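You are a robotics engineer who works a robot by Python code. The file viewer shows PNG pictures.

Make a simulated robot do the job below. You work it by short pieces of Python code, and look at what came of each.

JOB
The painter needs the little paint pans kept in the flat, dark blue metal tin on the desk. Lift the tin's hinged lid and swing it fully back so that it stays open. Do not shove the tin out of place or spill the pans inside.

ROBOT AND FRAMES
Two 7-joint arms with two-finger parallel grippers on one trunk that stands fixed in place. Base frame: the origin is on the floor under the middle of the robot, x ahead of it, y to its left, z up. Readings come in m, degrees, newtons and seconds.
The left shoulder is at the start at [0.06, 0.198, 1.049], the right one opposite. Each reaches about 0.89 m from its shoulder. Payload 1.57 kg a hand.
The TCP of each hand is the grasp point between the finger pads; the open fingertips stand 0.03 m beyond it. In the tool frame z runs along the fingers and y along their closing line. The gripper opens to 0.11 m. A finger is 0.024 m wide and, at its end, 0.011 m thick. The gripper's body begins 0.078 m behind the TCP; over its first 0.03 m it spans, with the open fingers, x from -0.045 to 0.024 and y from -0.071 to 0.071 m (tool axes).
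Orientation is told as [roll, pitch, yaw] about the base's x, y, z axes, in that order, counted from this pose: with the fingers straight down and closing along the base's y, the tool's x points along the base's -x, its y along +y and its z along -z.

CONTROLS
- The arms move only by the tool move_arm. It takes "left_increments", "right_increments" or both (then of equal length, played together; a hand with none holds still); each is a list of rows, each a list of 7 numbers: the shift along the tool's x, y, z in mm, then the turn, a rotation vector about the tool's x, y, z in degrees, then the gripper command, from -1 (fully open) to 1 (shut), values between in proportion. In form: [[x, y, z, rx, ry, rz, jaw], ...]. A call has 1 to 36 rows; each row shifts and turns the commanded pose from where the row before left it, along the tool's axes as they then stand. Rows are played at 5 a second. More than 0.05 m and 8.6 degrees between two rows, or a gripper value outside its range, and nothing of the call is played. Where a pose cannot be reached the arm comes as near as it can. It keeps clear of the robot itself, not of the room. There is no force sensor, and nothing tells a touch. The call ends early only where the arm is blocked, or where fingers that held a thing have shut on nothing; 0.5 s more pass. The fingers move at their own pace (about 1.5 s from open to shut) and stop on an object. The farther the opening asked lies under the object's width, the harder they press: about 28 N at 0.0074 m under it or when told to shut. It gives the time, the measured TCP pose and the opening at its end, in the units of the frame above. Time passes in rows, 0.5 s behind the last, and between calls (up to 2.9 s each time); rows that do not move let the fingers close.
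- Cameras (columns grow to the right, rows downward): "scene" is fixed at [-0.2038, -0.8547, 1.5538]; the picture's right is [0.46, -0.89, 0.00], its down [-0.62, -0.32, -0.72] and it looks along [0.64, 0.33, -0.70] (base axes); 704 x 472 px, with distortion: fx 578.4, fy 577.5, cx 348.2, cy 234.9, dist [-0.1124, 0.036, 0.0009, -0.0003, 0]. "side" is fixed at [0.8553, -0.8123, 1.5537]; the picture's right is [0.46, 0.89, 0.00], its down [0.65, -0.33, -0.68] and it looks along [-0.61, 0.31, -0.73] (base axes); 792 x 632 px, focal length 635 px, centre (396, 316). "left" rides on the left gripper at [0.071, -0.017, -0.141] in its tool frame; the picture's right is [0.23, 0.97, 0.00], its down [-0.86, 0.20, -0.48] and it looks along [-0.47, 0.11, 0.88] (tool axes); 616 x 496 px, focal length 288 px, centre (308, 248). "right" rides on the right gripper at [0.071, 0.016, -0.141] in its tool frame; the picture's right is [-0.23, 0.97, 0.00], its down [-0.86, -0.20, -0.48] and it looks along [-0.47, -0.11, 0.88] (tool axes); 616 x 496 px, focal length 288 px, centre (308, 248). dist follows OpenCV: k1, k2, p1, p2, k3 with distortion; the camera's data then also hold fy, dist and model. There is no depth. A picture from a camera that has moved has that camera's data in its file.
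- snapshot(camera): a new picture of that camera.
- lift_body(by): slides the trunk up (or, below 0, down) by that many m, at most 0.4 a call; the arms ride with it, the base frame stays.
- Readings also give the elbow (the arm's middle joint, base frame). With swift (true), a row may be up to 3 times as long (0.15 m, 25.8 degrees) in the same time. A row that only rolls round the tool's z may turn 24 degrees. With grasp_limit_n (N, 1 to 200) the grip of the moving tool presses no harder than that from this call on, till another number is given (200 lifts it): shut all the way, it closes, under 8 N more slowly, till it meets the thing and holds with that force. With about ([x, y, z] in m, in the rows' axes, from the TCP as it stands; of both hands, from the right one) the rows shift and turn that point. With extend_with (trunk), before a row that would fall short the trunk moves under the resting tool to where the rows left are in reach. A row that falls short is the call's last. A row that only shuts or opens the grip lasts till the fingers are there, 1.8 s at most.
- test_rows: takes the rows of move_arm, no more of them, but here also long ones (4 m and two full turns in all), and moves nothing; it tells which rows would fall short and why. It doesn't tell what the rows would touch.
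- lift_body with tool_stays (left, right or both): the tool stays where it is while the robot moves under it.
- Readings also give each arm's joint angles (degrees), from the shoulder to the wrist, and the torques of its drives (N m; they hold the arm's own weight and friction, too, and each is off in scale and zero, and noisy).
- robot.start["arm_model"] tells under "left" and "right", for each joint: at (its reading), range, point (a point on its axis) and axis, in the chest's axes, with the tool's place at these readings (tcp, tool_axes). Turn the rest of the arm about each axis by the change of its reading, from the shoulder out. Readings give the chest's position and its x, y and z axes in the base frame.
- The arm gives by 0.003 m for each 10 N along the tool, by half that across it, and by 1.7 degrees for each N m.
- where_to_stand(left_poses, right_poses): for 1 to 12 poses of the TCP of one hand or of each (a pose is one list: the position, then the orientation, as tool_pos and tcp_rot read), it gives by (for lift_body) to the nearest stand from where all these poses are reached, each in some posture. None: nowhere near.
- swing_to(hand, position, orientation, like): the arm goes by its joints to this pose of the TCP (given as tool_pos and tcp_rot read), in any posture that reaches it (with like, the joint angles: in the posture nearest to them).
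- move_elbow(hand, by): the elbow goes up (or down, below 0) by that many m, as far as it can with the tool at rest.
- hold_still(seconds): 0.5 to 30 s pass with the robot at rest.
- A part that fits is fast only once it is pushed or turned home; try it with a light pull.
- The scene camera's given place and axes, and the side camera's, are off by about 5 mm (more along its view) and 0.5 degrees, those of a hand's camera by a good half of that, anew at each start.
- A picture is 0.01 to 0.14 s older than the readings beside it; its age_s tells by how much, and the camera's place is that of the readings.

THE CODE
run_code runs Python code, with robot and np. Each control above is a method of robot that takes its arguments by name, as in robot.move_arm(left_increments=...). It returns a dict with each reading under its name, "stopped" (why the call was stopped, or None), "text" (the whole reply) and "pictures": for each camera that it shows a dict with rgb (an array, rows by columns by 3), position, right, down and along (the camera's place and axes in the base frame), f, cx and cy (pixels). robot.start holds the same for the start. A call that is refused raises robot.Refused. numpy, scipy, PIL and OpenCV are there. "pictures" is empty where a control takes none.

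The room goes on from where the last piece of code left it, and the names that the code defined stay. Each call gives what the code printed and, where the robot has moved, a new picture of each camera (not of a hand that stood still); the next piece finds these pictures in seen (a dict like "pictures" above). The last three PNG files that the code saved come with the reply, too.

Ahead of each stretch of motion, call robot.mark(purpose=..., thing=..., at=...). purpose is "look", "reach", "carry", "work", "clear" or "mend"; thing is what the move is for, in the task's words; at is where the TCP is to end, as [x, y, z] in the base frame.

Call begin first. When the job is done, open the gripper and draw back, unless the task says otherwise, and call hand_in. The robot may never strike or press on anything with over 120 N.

Request:
begin()

```text
The code runs in /workdir/runs/start0.
time_s: 0.0
left_tool_pos: [0.3861, -0.0672, 1.0362]
left_tcp_rot: [0.1, 0.1, 0.0]
left_width: 0.1099
left_joint angles: [-57.1, 24.0, -14.7, 97.6, -9.0, 73.1, 46.6]
left_joint torques: [-2.97, -10.0, 2.06, -7.28, 0.09, 0.04, -0.01]
left_elbow: [0.1508, 0.1729, 1.341]
right_tool_pos: [0.2997, -0.3526, 1.0327]
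right_tcp_rot: [0.0, 0.0, -0.1]
right_width: 0.11
right_joint angles: [34.4, -24.1, 14.1, 124.5, -13.6, 72.0, -17.7]
right_joint torques: [-1.23, -3.54, 1.52, -9.07, 0.05, 0.02, 0.0]
right_elbow: [-0.0118, -0.2443, 1.3465]
trunk travel left (down, up): [-0.497, 0.093]
chest position: [0.0007, -0.0021, 1.0485]
chest axes: [[1.0, -0.0004, -0.0007], [0.0004, 1.0, 0.0008], [0.0007, -0.0008, 1.0]]
at 0 s; pictures: scene, right, left, side
```

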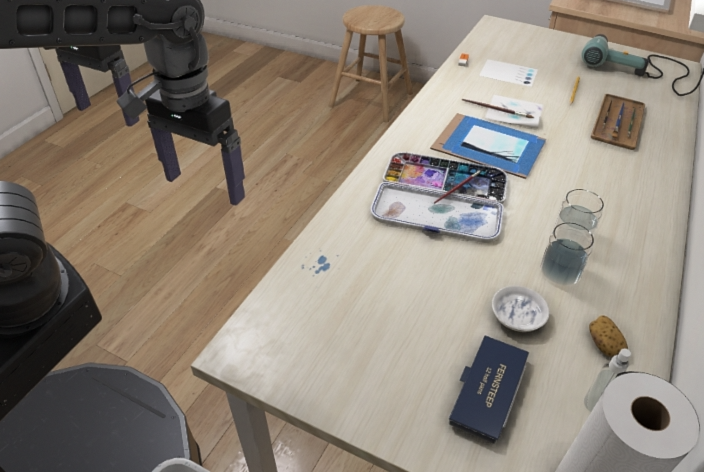

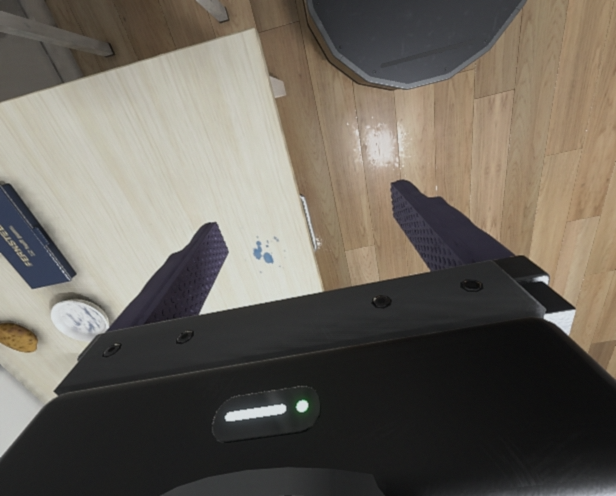

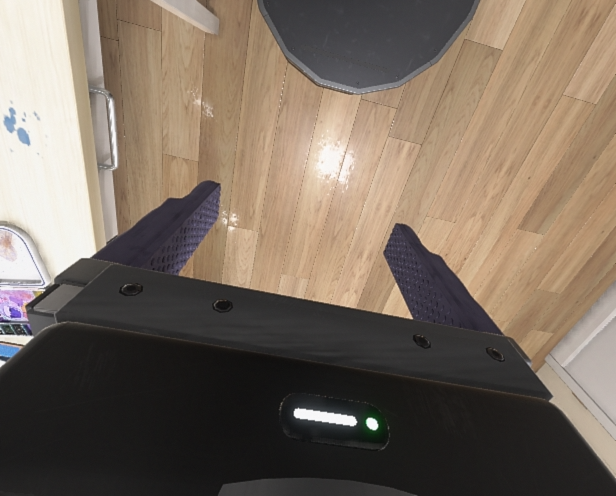

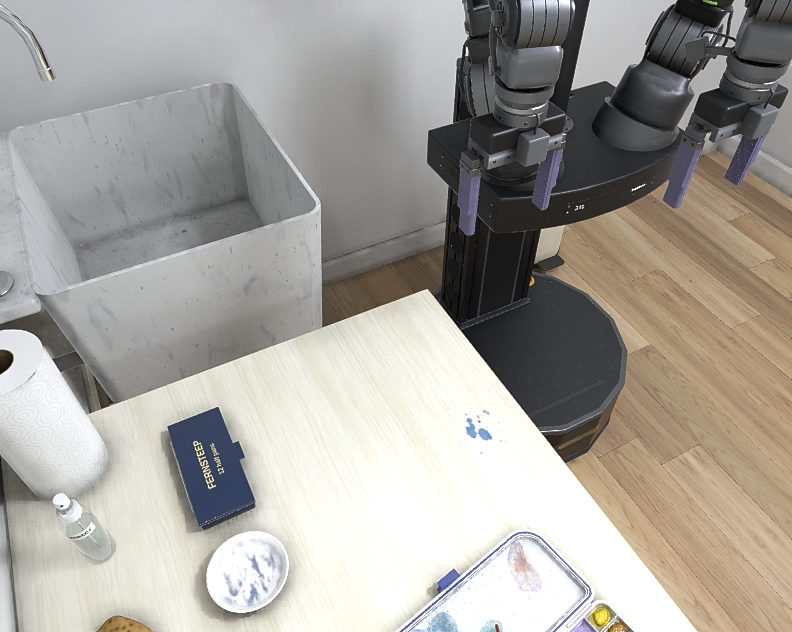

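```python
from PIL import Image
import cv2
S=robot.start
print(S.keys())
for k,p in S['pictures'].items():
    print(k,{a:b for a,b in p.items() if a!='rgb'})
print(S['arm_model'])
def crop(p,box,sc,name):
    im=Image.fromarray(p['rgb']).crop(box)
    im=im.resize((im.width*sc,im.height*sc),Image.BICUBIC); im.save(name)
P=S['pictures']
crop(P['scene'],(430,320,550,460),8,'a.png')
crop(P['side'],(150,395,280,545),8,'b.png')
crop(P['right'],(0,170,120,350),6,'c.png')
```

```text
dict_keys(['stopped', 'text', 'time_s', 'left_tool_pos', 'left_tcp_rot', 'left_width', 'left_joint angles', 'left_joint torques', 'left_elbow', 'right_tool_pos', 'right_tcp_rot', 'right_width', 'right_joint angles', 'right_joint torques', 'right_elbow', 'trunk travel left (down, up)', 'chest position', 'chest axes', 'pictures', 'arm_model'])
scene {'position': array([-0.2038, -0.8547,  1.5538]), 'right': array([ 0.4572, -0.8894,  0.    ]), 'down': array([-0.621 , -0.3192, -0.7159]), 'along': array([ 0.6367,  0.3273, -0.6982]), 'f': 578.4, 'cx': 348.2, 'cy': 234.9, 'fy': 577.5, 'dist': array([-0.1124,  0.036 ,  0.0009, -0.0003,  0.    ]), 'model': 'radial', 'age_s': 0.053}
right {'position': array([ 0.2287, -0.3369,  1.1744]), 'right': array([2.289e-01, 9.734e-01, 4.000e-04]), 'down': array([ 0.8543, -0.2011,  0.4793]), 'along': array([ 0.4666, -0.1095, -0.8777]), 'f': 287.8, 'cx': 308.0, 'cy': 248.0, 'age_s': 0.045}
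left {'position': array([ 0.3158, -0.0828,  1.1779]), 'right': array([-0.2274,  0.9738,  0.0012]), 'down': array([0.8555, 0.1991, 0.4779]), 'along': array([ 0.4651,  0.1098, -0.8785]), 'f': 287.8, 'cx': 308.0, 'cy': 248.0, 'age_s': 0.034}
side {'position': array([ 0.8553, -0.8123,  1.5537]), 'right': array([0.4568, 0.8896, 0.    ]), 'down': array([ 0.6502, -0.3339, -0.6825]), 'along': array([-0.6071,  0.3118, -0.7309]), 'f': 635.1, 'cx': 396.0, 'cy': 316.0, 'age_s': 0.099}
{'left': {'at': [-57.12, 24.01, -14.73, 97.62, -9.01, 73.08, 46.56], 'range': [[-129.0, 129.0], [-84.0, 118.0], [-147.0, 147.0], [2.0, 147.0], [-164.0, 164.0], [-81.0, 81.0], [-172.0, 172.0]], 'point': [[0.0593, 0.1442, -0.1504], [0.0592, 0.1993, 0.0001], [0.0796, 0.1986, 0.0902], [0.1521, 0.1718, 0.2947], [0.2338, 0.0937, 0.2978], [0.3837, -0.0647, 0.2318], [0.3838, -0.0648, 0.1618]], 'axis': [[-0.0007, 0.3437, 0.9391], [0.84, 0.5098, -0.186], [-0.2202, 0.007, -0.9754], [0.6862, 0.7118, -0.1498], [-0.658, 0.6952, 0.2895], [0.7263, 0.6874, 0.0001], [-0.0012, 0.0011, 1.0]], 'slides': [False, False, False, False, False, False, False], 'tcp': [0.384, -0.065, -0.0112], 'tool_axes': [[-1.0, 0.0003, -0.0012], [0.0003, 1.0, -0.0011], [0.0012, -0.0011, -1.0]]}, 'right': {'at': [34.39, -24.15, 14.08, 124.48, -13.62, 72.03, -17.66], 'range': [[-129.0, 129.0], [-84.0, 118.0], [-147.0, 147.0], [2.0, 147.0], [-164.0, 164.0], [-81.0, 81.0], [-172.0, 172.0]], 'point': [[0.0593, -0.1427, -0.1502], [0.0592, -0.1975, 0.0004], [0.028, -0.2063, 0.087], [-0.0137, -0.2419, 0.2986], [0.0912, -0.2843, 0.2991], [0.2978, -0.3503, 0.2293], [0.2979, -0.3504, 0.1593]], 'axis': [[0.0007, 0.3421, -0.9397], [0.5646, 0.7754, 0.2827], [-0.3383, -0.0951, 0.9362], [0.3644, 0.904, 0.2235], [0.9067, -0.2897, -0.3065], [0.3042, 0.9526, -0.0007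], [0.0018, -0.0012, -1.0]], 'slides': [False, False, False, False, False, False, False], 'tcp': [0.2982, -0.3506, -0.0137], 'tool_axes': [[-1.0, 0.0009, -0.0018], [0.0009, 1.0, -0.0012], [0.0018, -0.0012, -1.0]]}}
at 0 s; pictures: a.png, b.png, c.png
```

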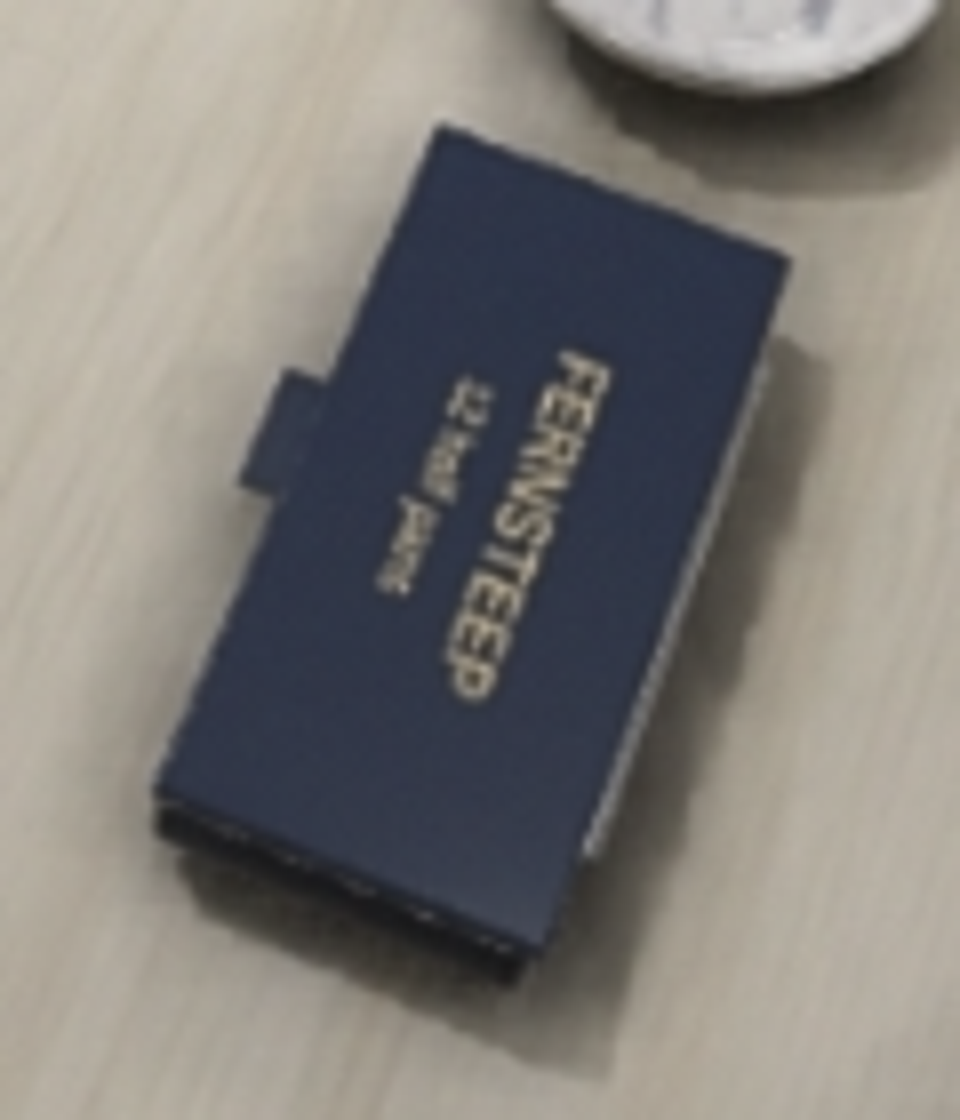

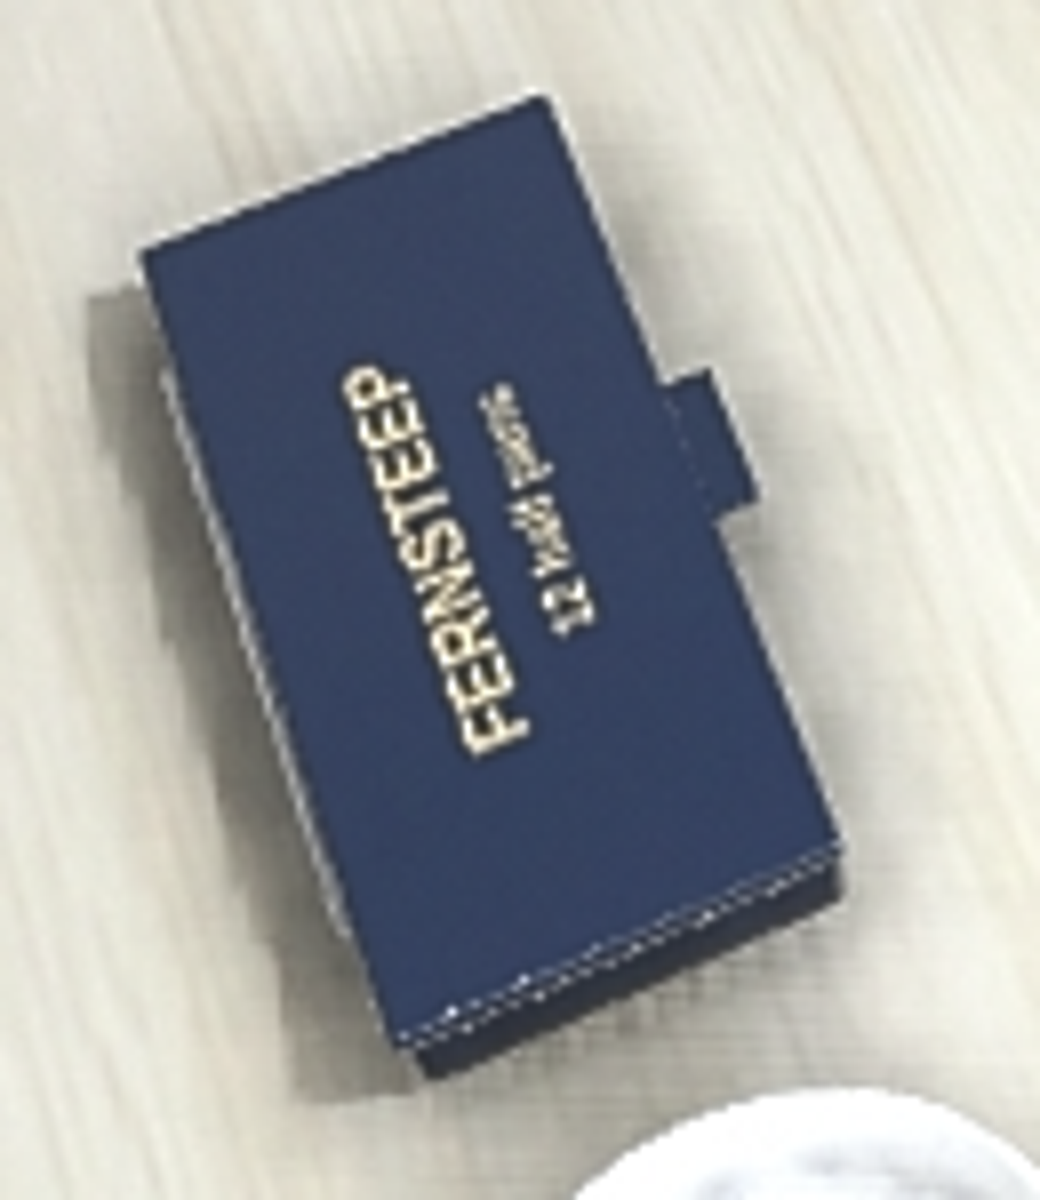

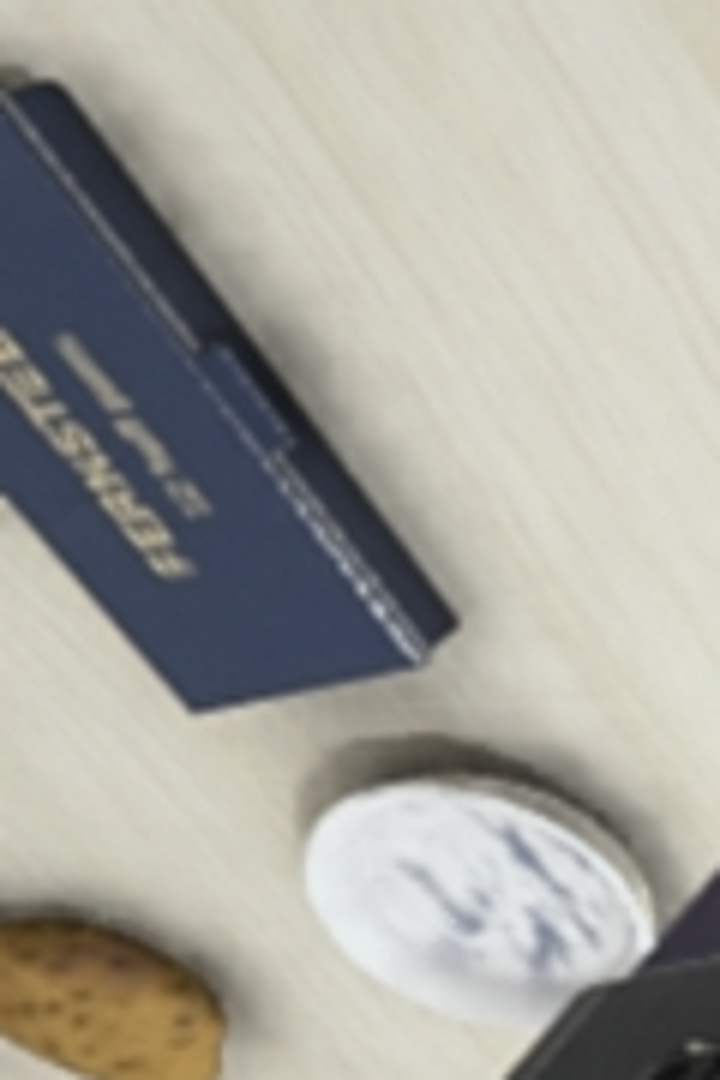

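```python
def ray(p,uv):
    u,v=uv
    if 'dist' in p and p['dist'] is not None:
        K=np.array([[p['f'],0,p['cx']],[0,p.get('fy',p['f']),p['cy']],[0,0,1]])
        x,y=cv2.undistortPoints(np.array([[[u,v]]],float),K,np.array(p['dist'])).ravel()
    else:
        x,y=(u-p['cx'])/p['f'],(v-p['cy'])/p['f']
    d=x*np.array(p['right'])+y*np.array(p['down'])+np.array(p['along'])
    return np.array(p['position']),d/np.linalg.norm(d)
def proj(p,X):
    X=np.atleast_2d(X)-np.array(p['position'])
    c=np.stack([X@p['right'],X@p['down'],X@p['along']],1)
    K=np.array([[p['f'],0,p['cx']],[0,p.get('fy',p['f']),p['cy']],[0,0,1]])
    return cv2.projectPoints(c,np.zeros(3),np.zeros(3),K,np.array(p.get('dist',np.zeros(5)),float))[0].reshape(-1,2)
def tri(*obs):
    A=np.zeros((3,3));b=np.zeros(3);R=[ray(p,uv) for p,uv in obs]
    for o,d in R:
        M=np.eye(3)-np.outer(d,d);A+=M;b+=M@o
    X=np.linalg.solve(A,b)
    return X,[np.linalg.norm(np.cross(X-o,d)) for o,d in R]
def onz(p,uv,z):
    o,d=ray(p,uv);return o+d*(z-o[2])/d[2]
np.set_printoptions(precision=4,suppress=True)
sc=lambda u,v:(430+u/8-.5,320+v/8-.5)
sd=lambda u,v:(150+u/8-.5,395+v/8-.5)
rr=lambda u,v:(0+u/6-.5,170+v/6-.5)
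pts={'A':(sc(441,122),sd(842,845)),'B':(sc(793,260),sd(398,1040)),'C':(sc(545,945),sd(140,255)),'D':(sc(155,790),sd(545,92)),
'T+':(sc(287,369),sd(758,497)),'T-':(sc(239,484),sd(712,369)),'Ti+':(sc(328,384),sd(716,517)),'Ti-':(sc(278,498),sd(664,388)),
'deskcorner':((191,365),(428,290)),'blot':((322,265),(484,433)),'bottle':((625,354),(61,499)),'roll':((650,413),(1,362)),'dish':((520,308),(248,571))}
X={}
for k,(a,b) in pts.items():
    X[k],e=tri((P['scene'],a),(P['side'],b));print(k,X[k],np.round(e,4))
print(np.linalg.norm(X['A']-X['B']),np.linalg.norm(X['C']-X['D']),np.linalg.norm(X['A']-X['D']),np.linalg.norm(X['C']-X['B']))
for k,c in {'A':rr(420,665),'B':rr(193,713),'T+':rr(293,445),'T-':rr(220,344),'deskcorner':(255,29)}.items():
    print(k,tri((P['scene'],pts[k][0]),(P['side'],pts[k][1]),(P['right'],c)),proj(P['right'],X[k]),c)
crop(P['scene'],(352,236,704,472),4,'a.png')
crop(P['side'],(0,280,396,632),3,'b.png')
```

```text
A [ 0.4107 -0.7973  0.76  ] [0.0003 0.0003]
B [ 0.4103 -0.8735  0.7596] [0.0001 0.0001]
C [ 0.2405 -0.8737  0.761 ] [0.0011 0.0011]
D [ 0.2385 -0.7976  0.7602] [0.0006 0.0006]
T+ [ 0.3392 -0.7887  0.7584] [0.0008 0.0008]
T- [ 0.3098 -0.7885  0.7579] [0.0002 0.0002]
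Ti+ [ 0.3396 -0.7969  0.7582] [0.0004 0.0004]
Ti- [ 0.31   -0.797   0.7584] [0.0006 0.0006]
deskcorner [ 0.1459 -0.3819  0.7373] [0.0004 0.0004]
blot [ 0.4495 -0.4582  0.732 ] [0.0039 0.0039]
bottle [ 0.3753 -0.9966  0.8798] [0. 0.]
roll [ 0.2255 -1.0133  0.9723] [0.0029 0.0029]
dish [ 0.4967 -0.8356  0.7573] [0.0002 0.0002]
0.07614802413094265 0.07612302103077775 0.17224641889449863 0.16977415112966907
A (array([ 0.4115, -0.7984,  0.7646]), [np.float64(0.0036434450173952054), np.float64(0.0017826893148635131), np.float64(0.0036837623898757755)]) [[ 73.4803 276.545 ]] (69.5, 280.3333333333333)
B (array([ 0.4113, -0.8741,  0.7641]), [np.float64(0.003542494226223266), np.float64(0.001701208573342425), np.float64(0.0036655977818943943)]) [[ 35.3182 284.4117]] (31.666666666666664, 288.3333333333333)
T+ (array([ 0.3407, -0.7898,  0.7628]), [np.float64(0.004122346481834541), np.float64(0.001239142404038742), np.float64(0.0039261092807938635)]) [[ 52.0053 239.2744]] (48.333333333333336, 243.66666666666669)
T- (array([ 0.3111, -0.7897,  0.7623]), [np.float64(0.0036047884970435845), np.float64(0.0016664882092959558), np.float64(0.0036911480727561327)]) [[ 40.3241 222.8921]] (36.166666666666664, 226.83333333333334)
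deskcorner (array([ 0.1474, -0.3832,  0.7383]), [np.float64(0.002182837204438758), np.float64(0.00043517949674681805), np.float64(0.0024953533032259067)]) [[256.27    24.9625]] (255, 29)
at 0 s; pictures: a.png, b.png
```

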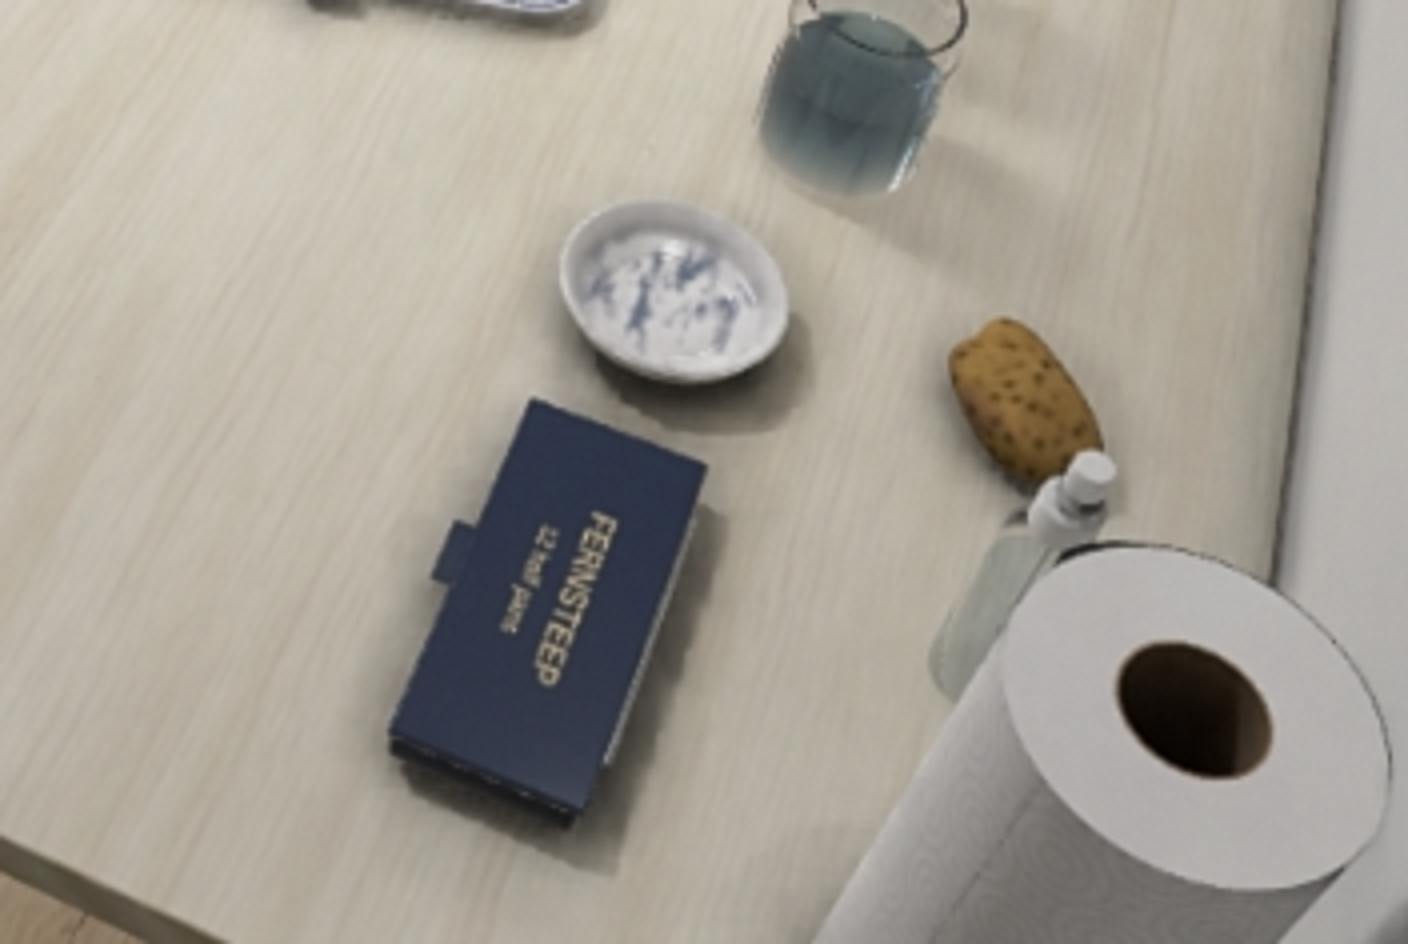

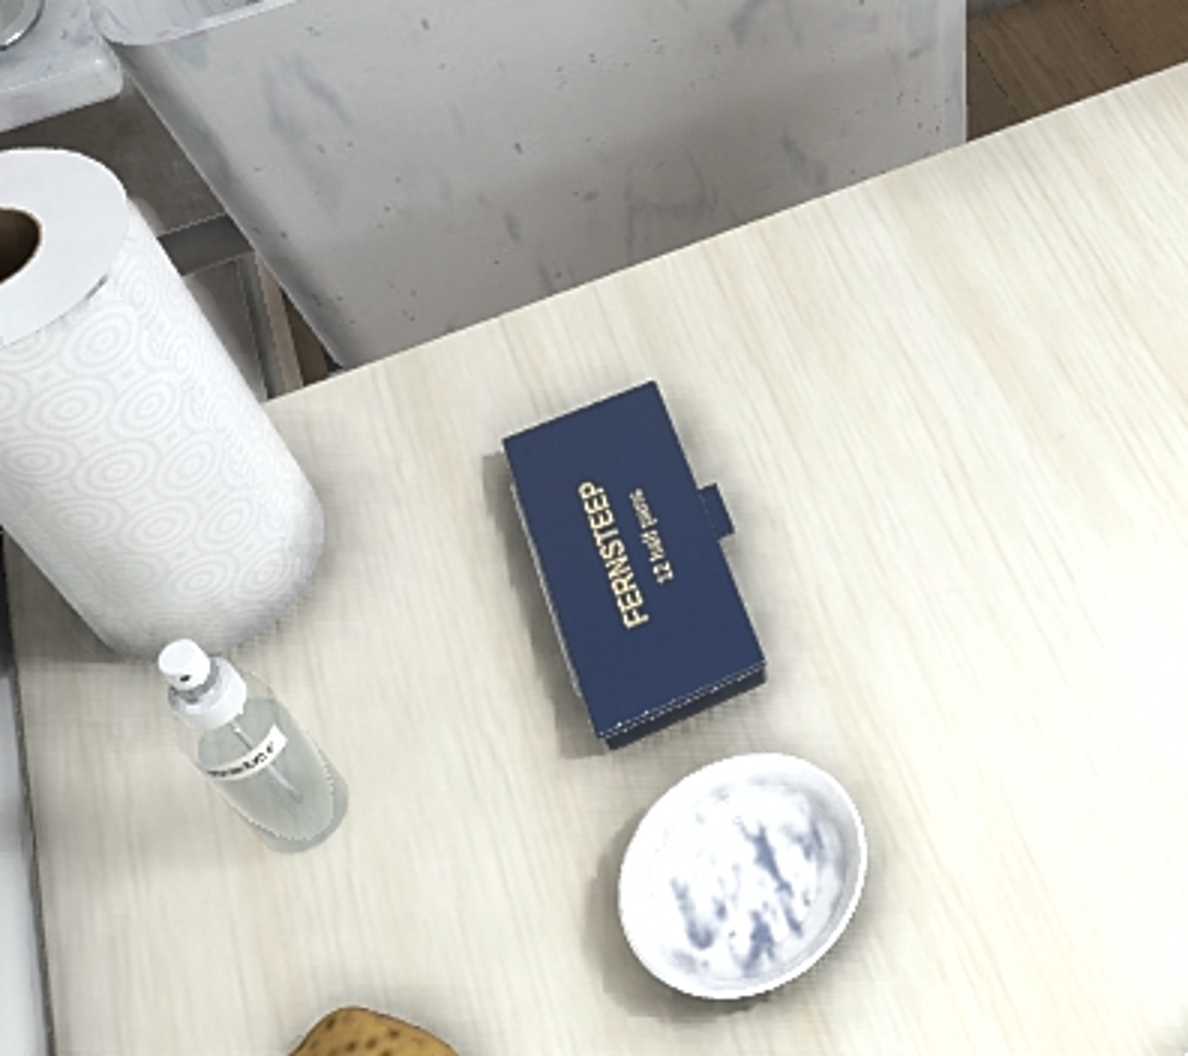

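```python
from scipy.spatial.transform import Rotation as Rot, Slerp
from PIL import ImageDraw
R0=np.diag([-1.,1,-1])
def Rof(rpy): return Rot.from_euler('xyz',rpy,degrees=True).as_matrix()@R0
def rpyof(R): return Rot.from_matrix(R@R0).as_euler('xyz',degrees=True)
def tips(st,h='right'):
    p=np.array(st[h+'_tool_pos']);R=Rof(st[h+'_tcp_rot']);w=st[h+'_width']/2
    return [np.array([p+R@np.array([x,s*y,0.03]) for x,y in [(-.012,w),(.012,w),(.012,w+.011),(-.012,w+.011),(-.012,w)]]) for s in (1,-1)]
def over(p,box,s,name,polys,gam=1):
    a=(255*(p['rgb']/255.)**gam).astype(np.uint8)
    im=Image.fromarray(a).crop(box); im=im.resize((im.width*s,im.height*s),Image.BICUBIC);d=ImageDraw.Draw(im)
    for pl in polys:
        uv=(proj(p,np.array(pl))+.5-np.array(box[:2]))*s
        d.line([tuple(q) for q in uv],fill=(255,0,0),width=1)
    im.save(name)
T=tips(S)+tips(S,'left')
over(P['scene'],(50,60,270,220),5,'a.png',T,.7)
over(P['side'],(440,120,780,250),4,'b.png',T)
over(P['right'],(100,150,520,350),3,'c.png',tips(S),.7)
for phi,pos in [(25,[.325,-.775,.775]),(45,[.325,-.86,.85]),(55,[.325,-.87,.855]),(50,[.325,-.90,.84]),(60,[.325,-.89,.85]),(45,[.325,-.93,.80])]:
    r=robot.where_to_stand(right_poses=[pos+[-(90-phi),0,0]]);print(phi,pos,r['text'])
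```

```text
25 [0.325, -0.775, 0.775] by: 0.0
45 [0.325, -0.86, 0.85] by: 0.0
55 [0.325, -0.87, 0.855] by: 0.0
50 [0.325, -0.9, 0.84] by: 0.0
60 [0.325, -0.89, 0.85] by: None
45 [0.325, -0.93, 0.8] by: None
at 0 s; pictures: scene, side, a.png, b.png, c.png
```

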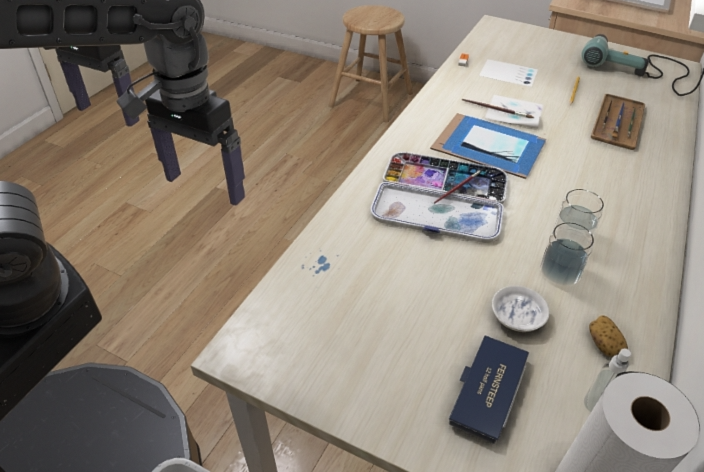

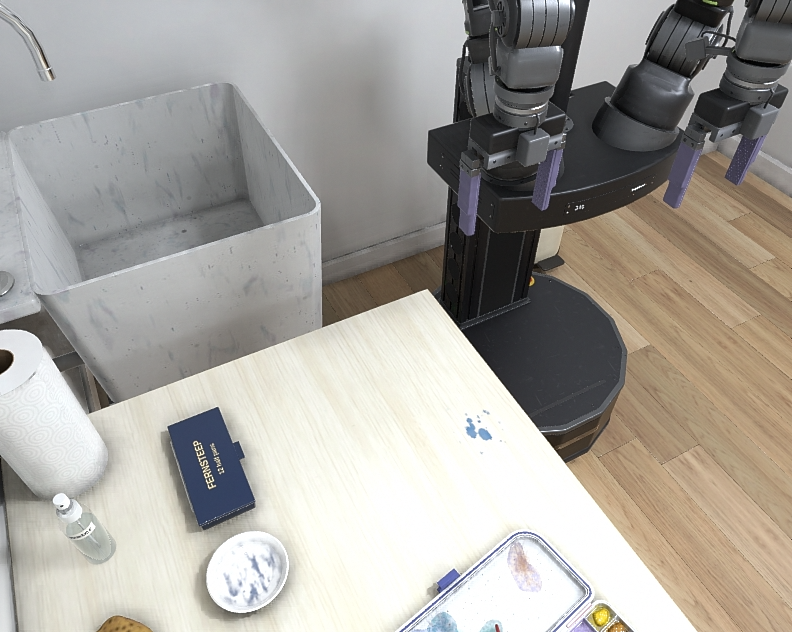

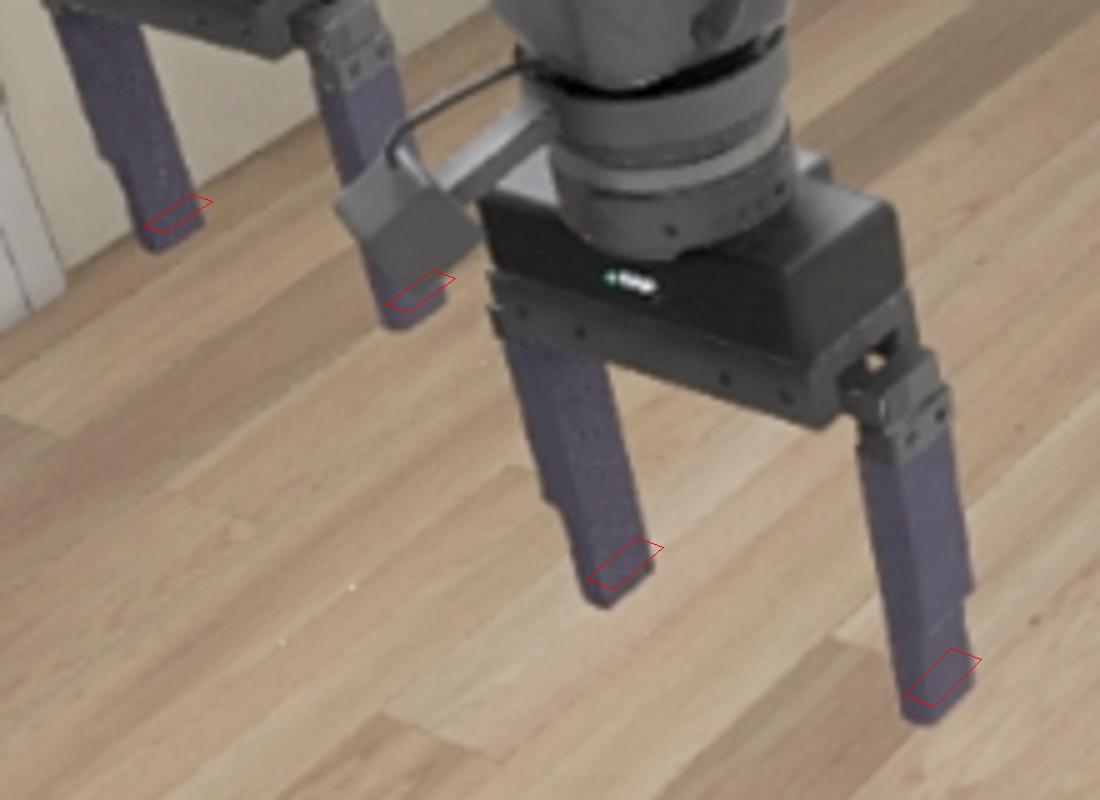

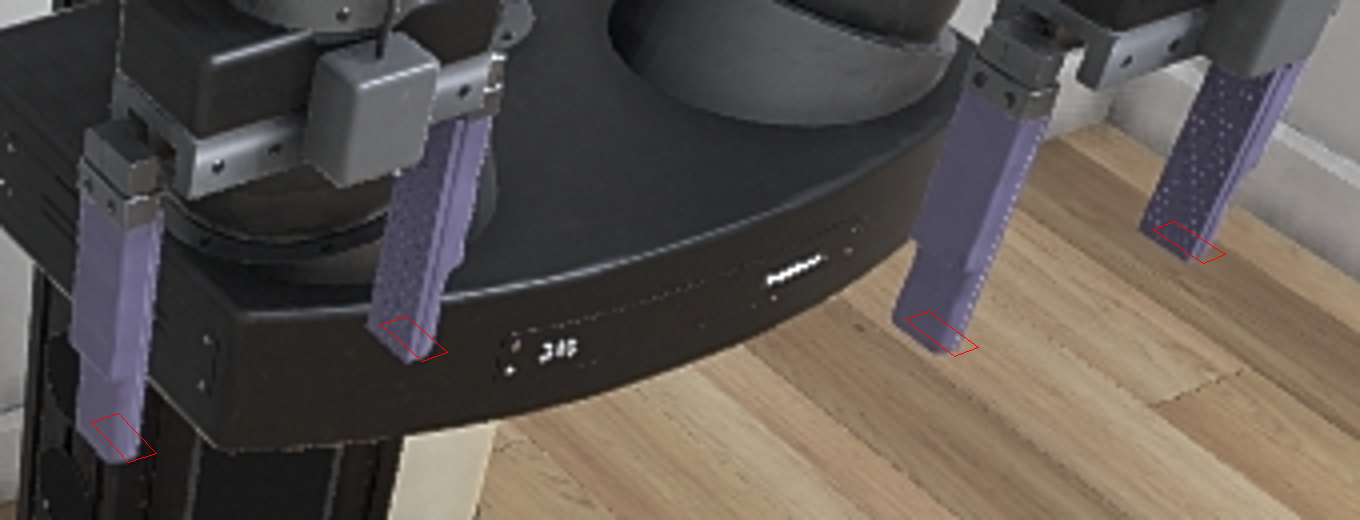

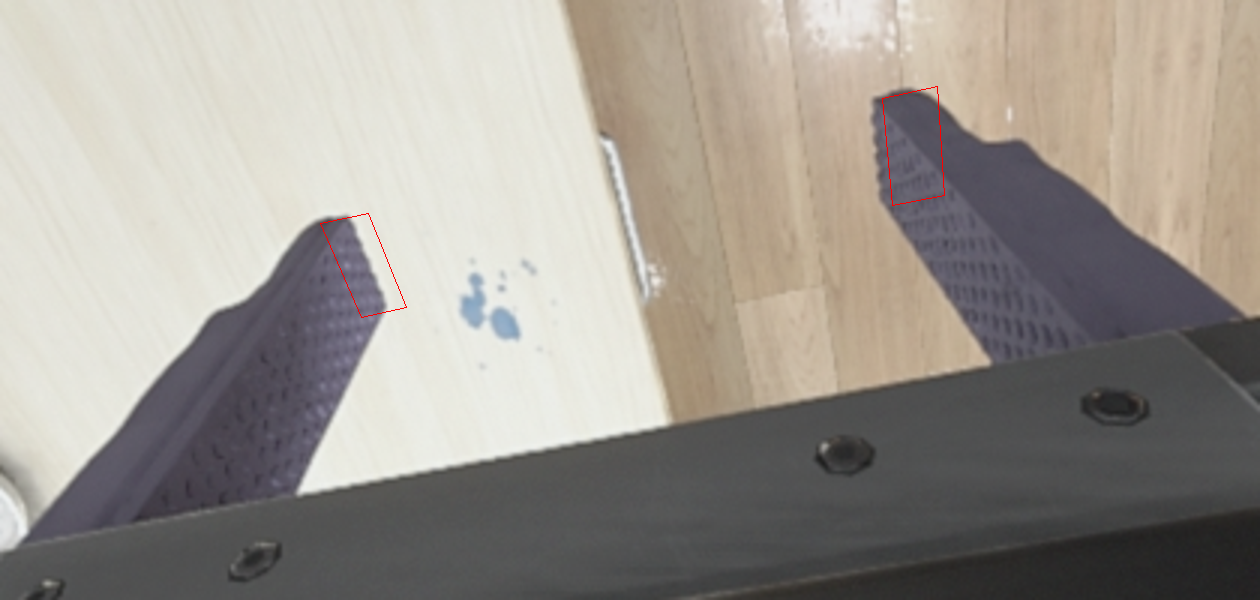

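```python
def Rphi(phi,yaw=0): return Rof([-(90-phi),0,yaw])
def jaw(w): return float(np.clip(1-2*w/0.11,-1,1))
def poseF(F,phi,w):
    R=Rphi(phi);return np.array(F)-R@np.array([0,w/2,0.03]),R,w
def rows_from(p,R,poses):
    out=[]
    for q,Q,w in poses:
        out.append([*(R.T@(q-p)*1000),*Rot.from_matrix(R.T@Q).as_rotvec(degrees=True),jaw(w)]);p,R=q,Q
    return [[float(a) for a in r] for r in out]
def seg(a,b,n):
    sl=Slerp([0,1],Rot.from_matrix([a[1],b[1]]));o=[]
    for i in range(1,n+1):
        t=i/n;t=t*t*(3-2*t);o.append((a[0]+(b[0]-a[0])*t,sl(t).as_matrix(),a[2]+(b[2]-a[2])*t))
    return o
def cur(st): return np.array(st['right_tool_pos']),Rof(st['right_tcp_rot']),st['right_width']
W=0.024
c0=cur(S)
pre=poseF([.325,-.752,.778],27,W)
path=seg(c0,pre,16)
path=[(p,R,max(W,0.11-(0.11-W)*(i+1)/10)) for i,(p,R,w) in enumerate(path)]
arc=[poseF([.325,-.874+r*np.cos(np.radians(t)),.758+r*np.sin(np.radians(t))],ph,W) for t,r,ph in [(-3,.079,27),(20,.075,30),(40,.068,36),(60,.064,42),(80,.062,47),(100,.062,50),(120,.062,50),(135,.062,50)]]
rows=rows_from(c0[0],c0[1],path+arc)
print(np.round(rows,1))
print(robot.test_rows(right_increments=rows)['text'])
```

```text
[[ -0.3  -4.2   2.6   0.7  -0.   -0.   -0.8]
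 [ -0.8 -11.9   7.5   2.   -0.   -0.   -0.7]
 [ -1.3 -18.1  12.2   3.1  -0.   -0.   -0.5]
 [ -1.7 -22.6  17.1   4.   -0.   -0.   -0.4]
 [ -2.  -25.2  22.1   4.8  -0.   -0.   -0.2]
 [ -2.2 -26.   26.9   5.3  -0.   -0.   -0.1]
 [ -2.3 -25.   31.2   5.7  -0.   -0.    0.1]
 [ -2.4 -22.5  34.6   5.9  -0.   -0.    0.3]
 [ -2.4 -18.8  36.7   5.9  -0.   -0.    0.4]
 [ -2.3 -14.5  37.3   5.7  -0.   -0.    0.6]
 [ -2.2 -10.   36.    5.3  -0.   -0.    0.6]
 [ -1.9  -6.   33.    4.8  -0.   -0.    0.6]
 [ -1.6  -2.7  28.2   4.   -0.   -0.    0.6]
 [ -1.2  -0.6  21.8   3.1  -0.   -0.    0.6]
 [ -0.8   0.4  14.    2.   -0.   -0.    0.6]
 [ -0.3   0.3   5.    0.7  -0.   -0.    0.6]
 [ -0.    1.9  49.4   0.   -0.   -0.    0.6]
 [  0.  -31.9  -5.4  -3.    0.    0.    0.6]
 [  0.  -27.9   8.3  -6.    0.    0.    0.6]
 [  0.  -24.4  10.8  -6.    0.    0.    0.6]
 [  0.  -21.   13.2  -5.    0.    0.    0.6]
 [  0.  -17.3  15.4  -3.    0.    0.    0.6]
 [  0.  -10.8  18.6   0.    0.    0.    0.6]
 [  0.   -3.5  15.8   0.    0.    0.    0.6]]
every row is in reach
at 0 s; pictures: scene, side
```

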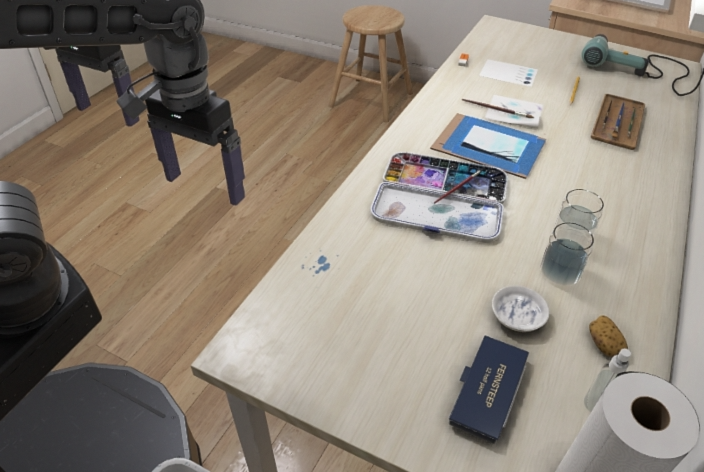

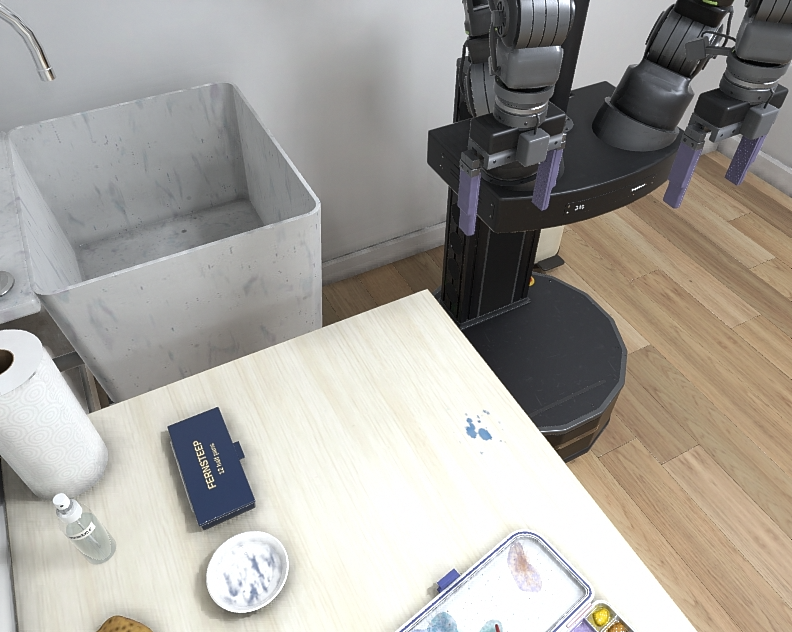

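```python
robot.mark(purpose='reach',thing="the tab of the tin's hinged lid",at=[float(a) for a in pre[0]])
r1=robot.move_arm(right_increments=rows_from(c0[0],c0[1],path))
print(r1['text']);print(pre[0])
```

```text
time_s: 4.2
left_tool_pos: [0.3859, -0.0678, 1.037]
left_tcp_rot: [0.2, 0.2, 0.0]
left_width: 0.1099
left_joint angles: [-57.1, 24.0, -14.7, 97.6, -9.0, 73.2, 46.5]
left_joint torques: [-2.76, -9.89, 2.1, -7.11, 0.07, 0.02, -0.01]
left_elbow: [0.1527, 0.1697, 1.3447]
right_tool_pos: [0.3252, -0.7299, 0.8046]
right_tcp_rot: [-62.9, 0.1, 0.1]
right_width: 0.024
right_joint angles: [56.5, 34.7, 5.2, 109.6, -133.6, 57.9, 62.5]
right_joint torques: [-2.58, -11.57, 1.8, -5.1, -0.35, 1.34, 0.01]
right_elbow: [0.1745, -0.4335, 1.2128]
right joints allow a turn about the tool's z of: [140.0, -320.0]
trunk travel left (down, up): [-0.497, 0.093]
chest position: [0.0006, -0.002, 1.0482]
chest axes: [[1.0, 0.0, -0.0011], [0.0, 1.0, 0.0016], [0.0011, -0.0016, 1.0]]
[ 0.325  -0.7307  0.8023]
at 4 s; pictures: scene, right, side
```

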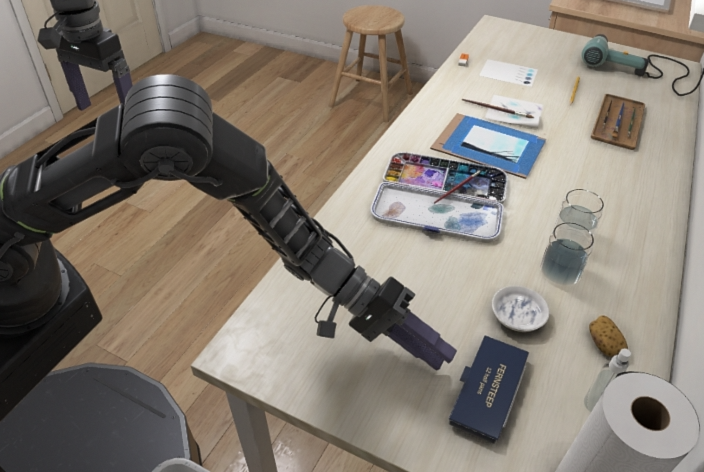

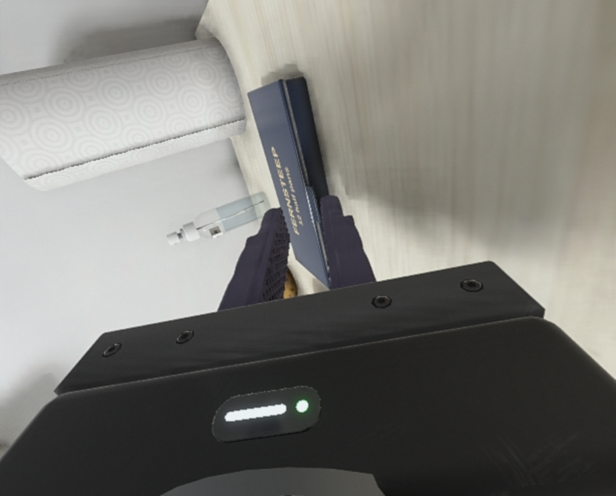

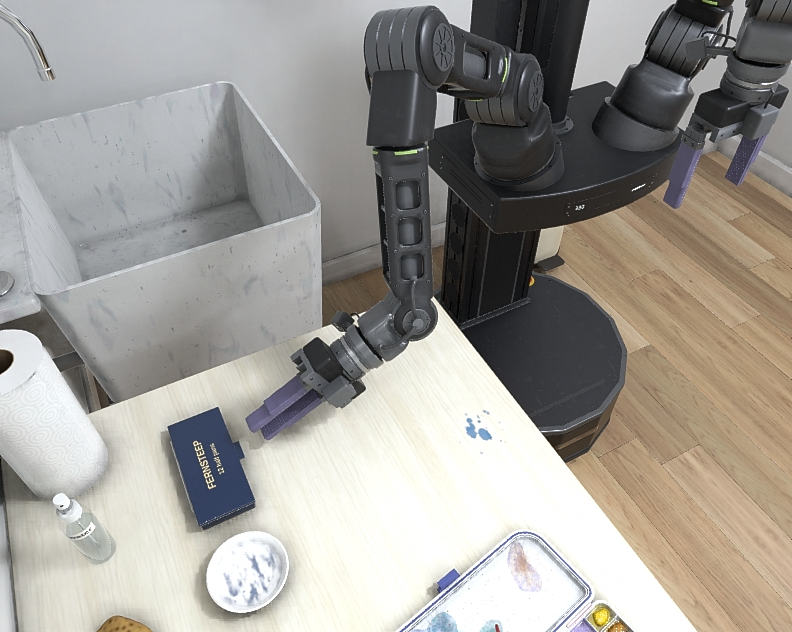

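```python
P1=dict(seen)
def avg(cam,n=6):
    ps=[robot.snapshot(camera=cam)['pictures'][cam] for _ in range(n)]
    p=dict(ps[-1]);p['rgb']=np.mean([q['rgb'] for q in ps],0).round().astype(np.uint8);return p
P1={c:avg(c) for c in ('scene','side','right')}
lid=[[X[k] for k in ['A','B','C','D','Ti-','T-','T+','Ti+','A']]]
over(P1['right'],(230,60,380,300),6,'a.png',tips(r1)+lid,.6)
over(P1['scene'],(400,320,540,450),9,'b.png',tips(r1),.6)
over(P1['side'],(155,385,305,540),8,'c.png',tips(r1),.9)
print({a:b for a,b in P1['right'].items() if a!='rgb'})
```

```text
{'position': array([ 0.2535, -0.5975,  0.8529]), 'right': array([ 0.2253,  0.4444, -0.867 ]), 'down': array([0.8556, 0.3355, 0.3942]), 'along': array([ 0.466 , -0.8306, -0.3047]), 'f': 287.8, 'cx': 308.0, 'cy': 248.0, 'age_s': 0.026}
at 4 s; pictures: a.png, b.png, c.png
```

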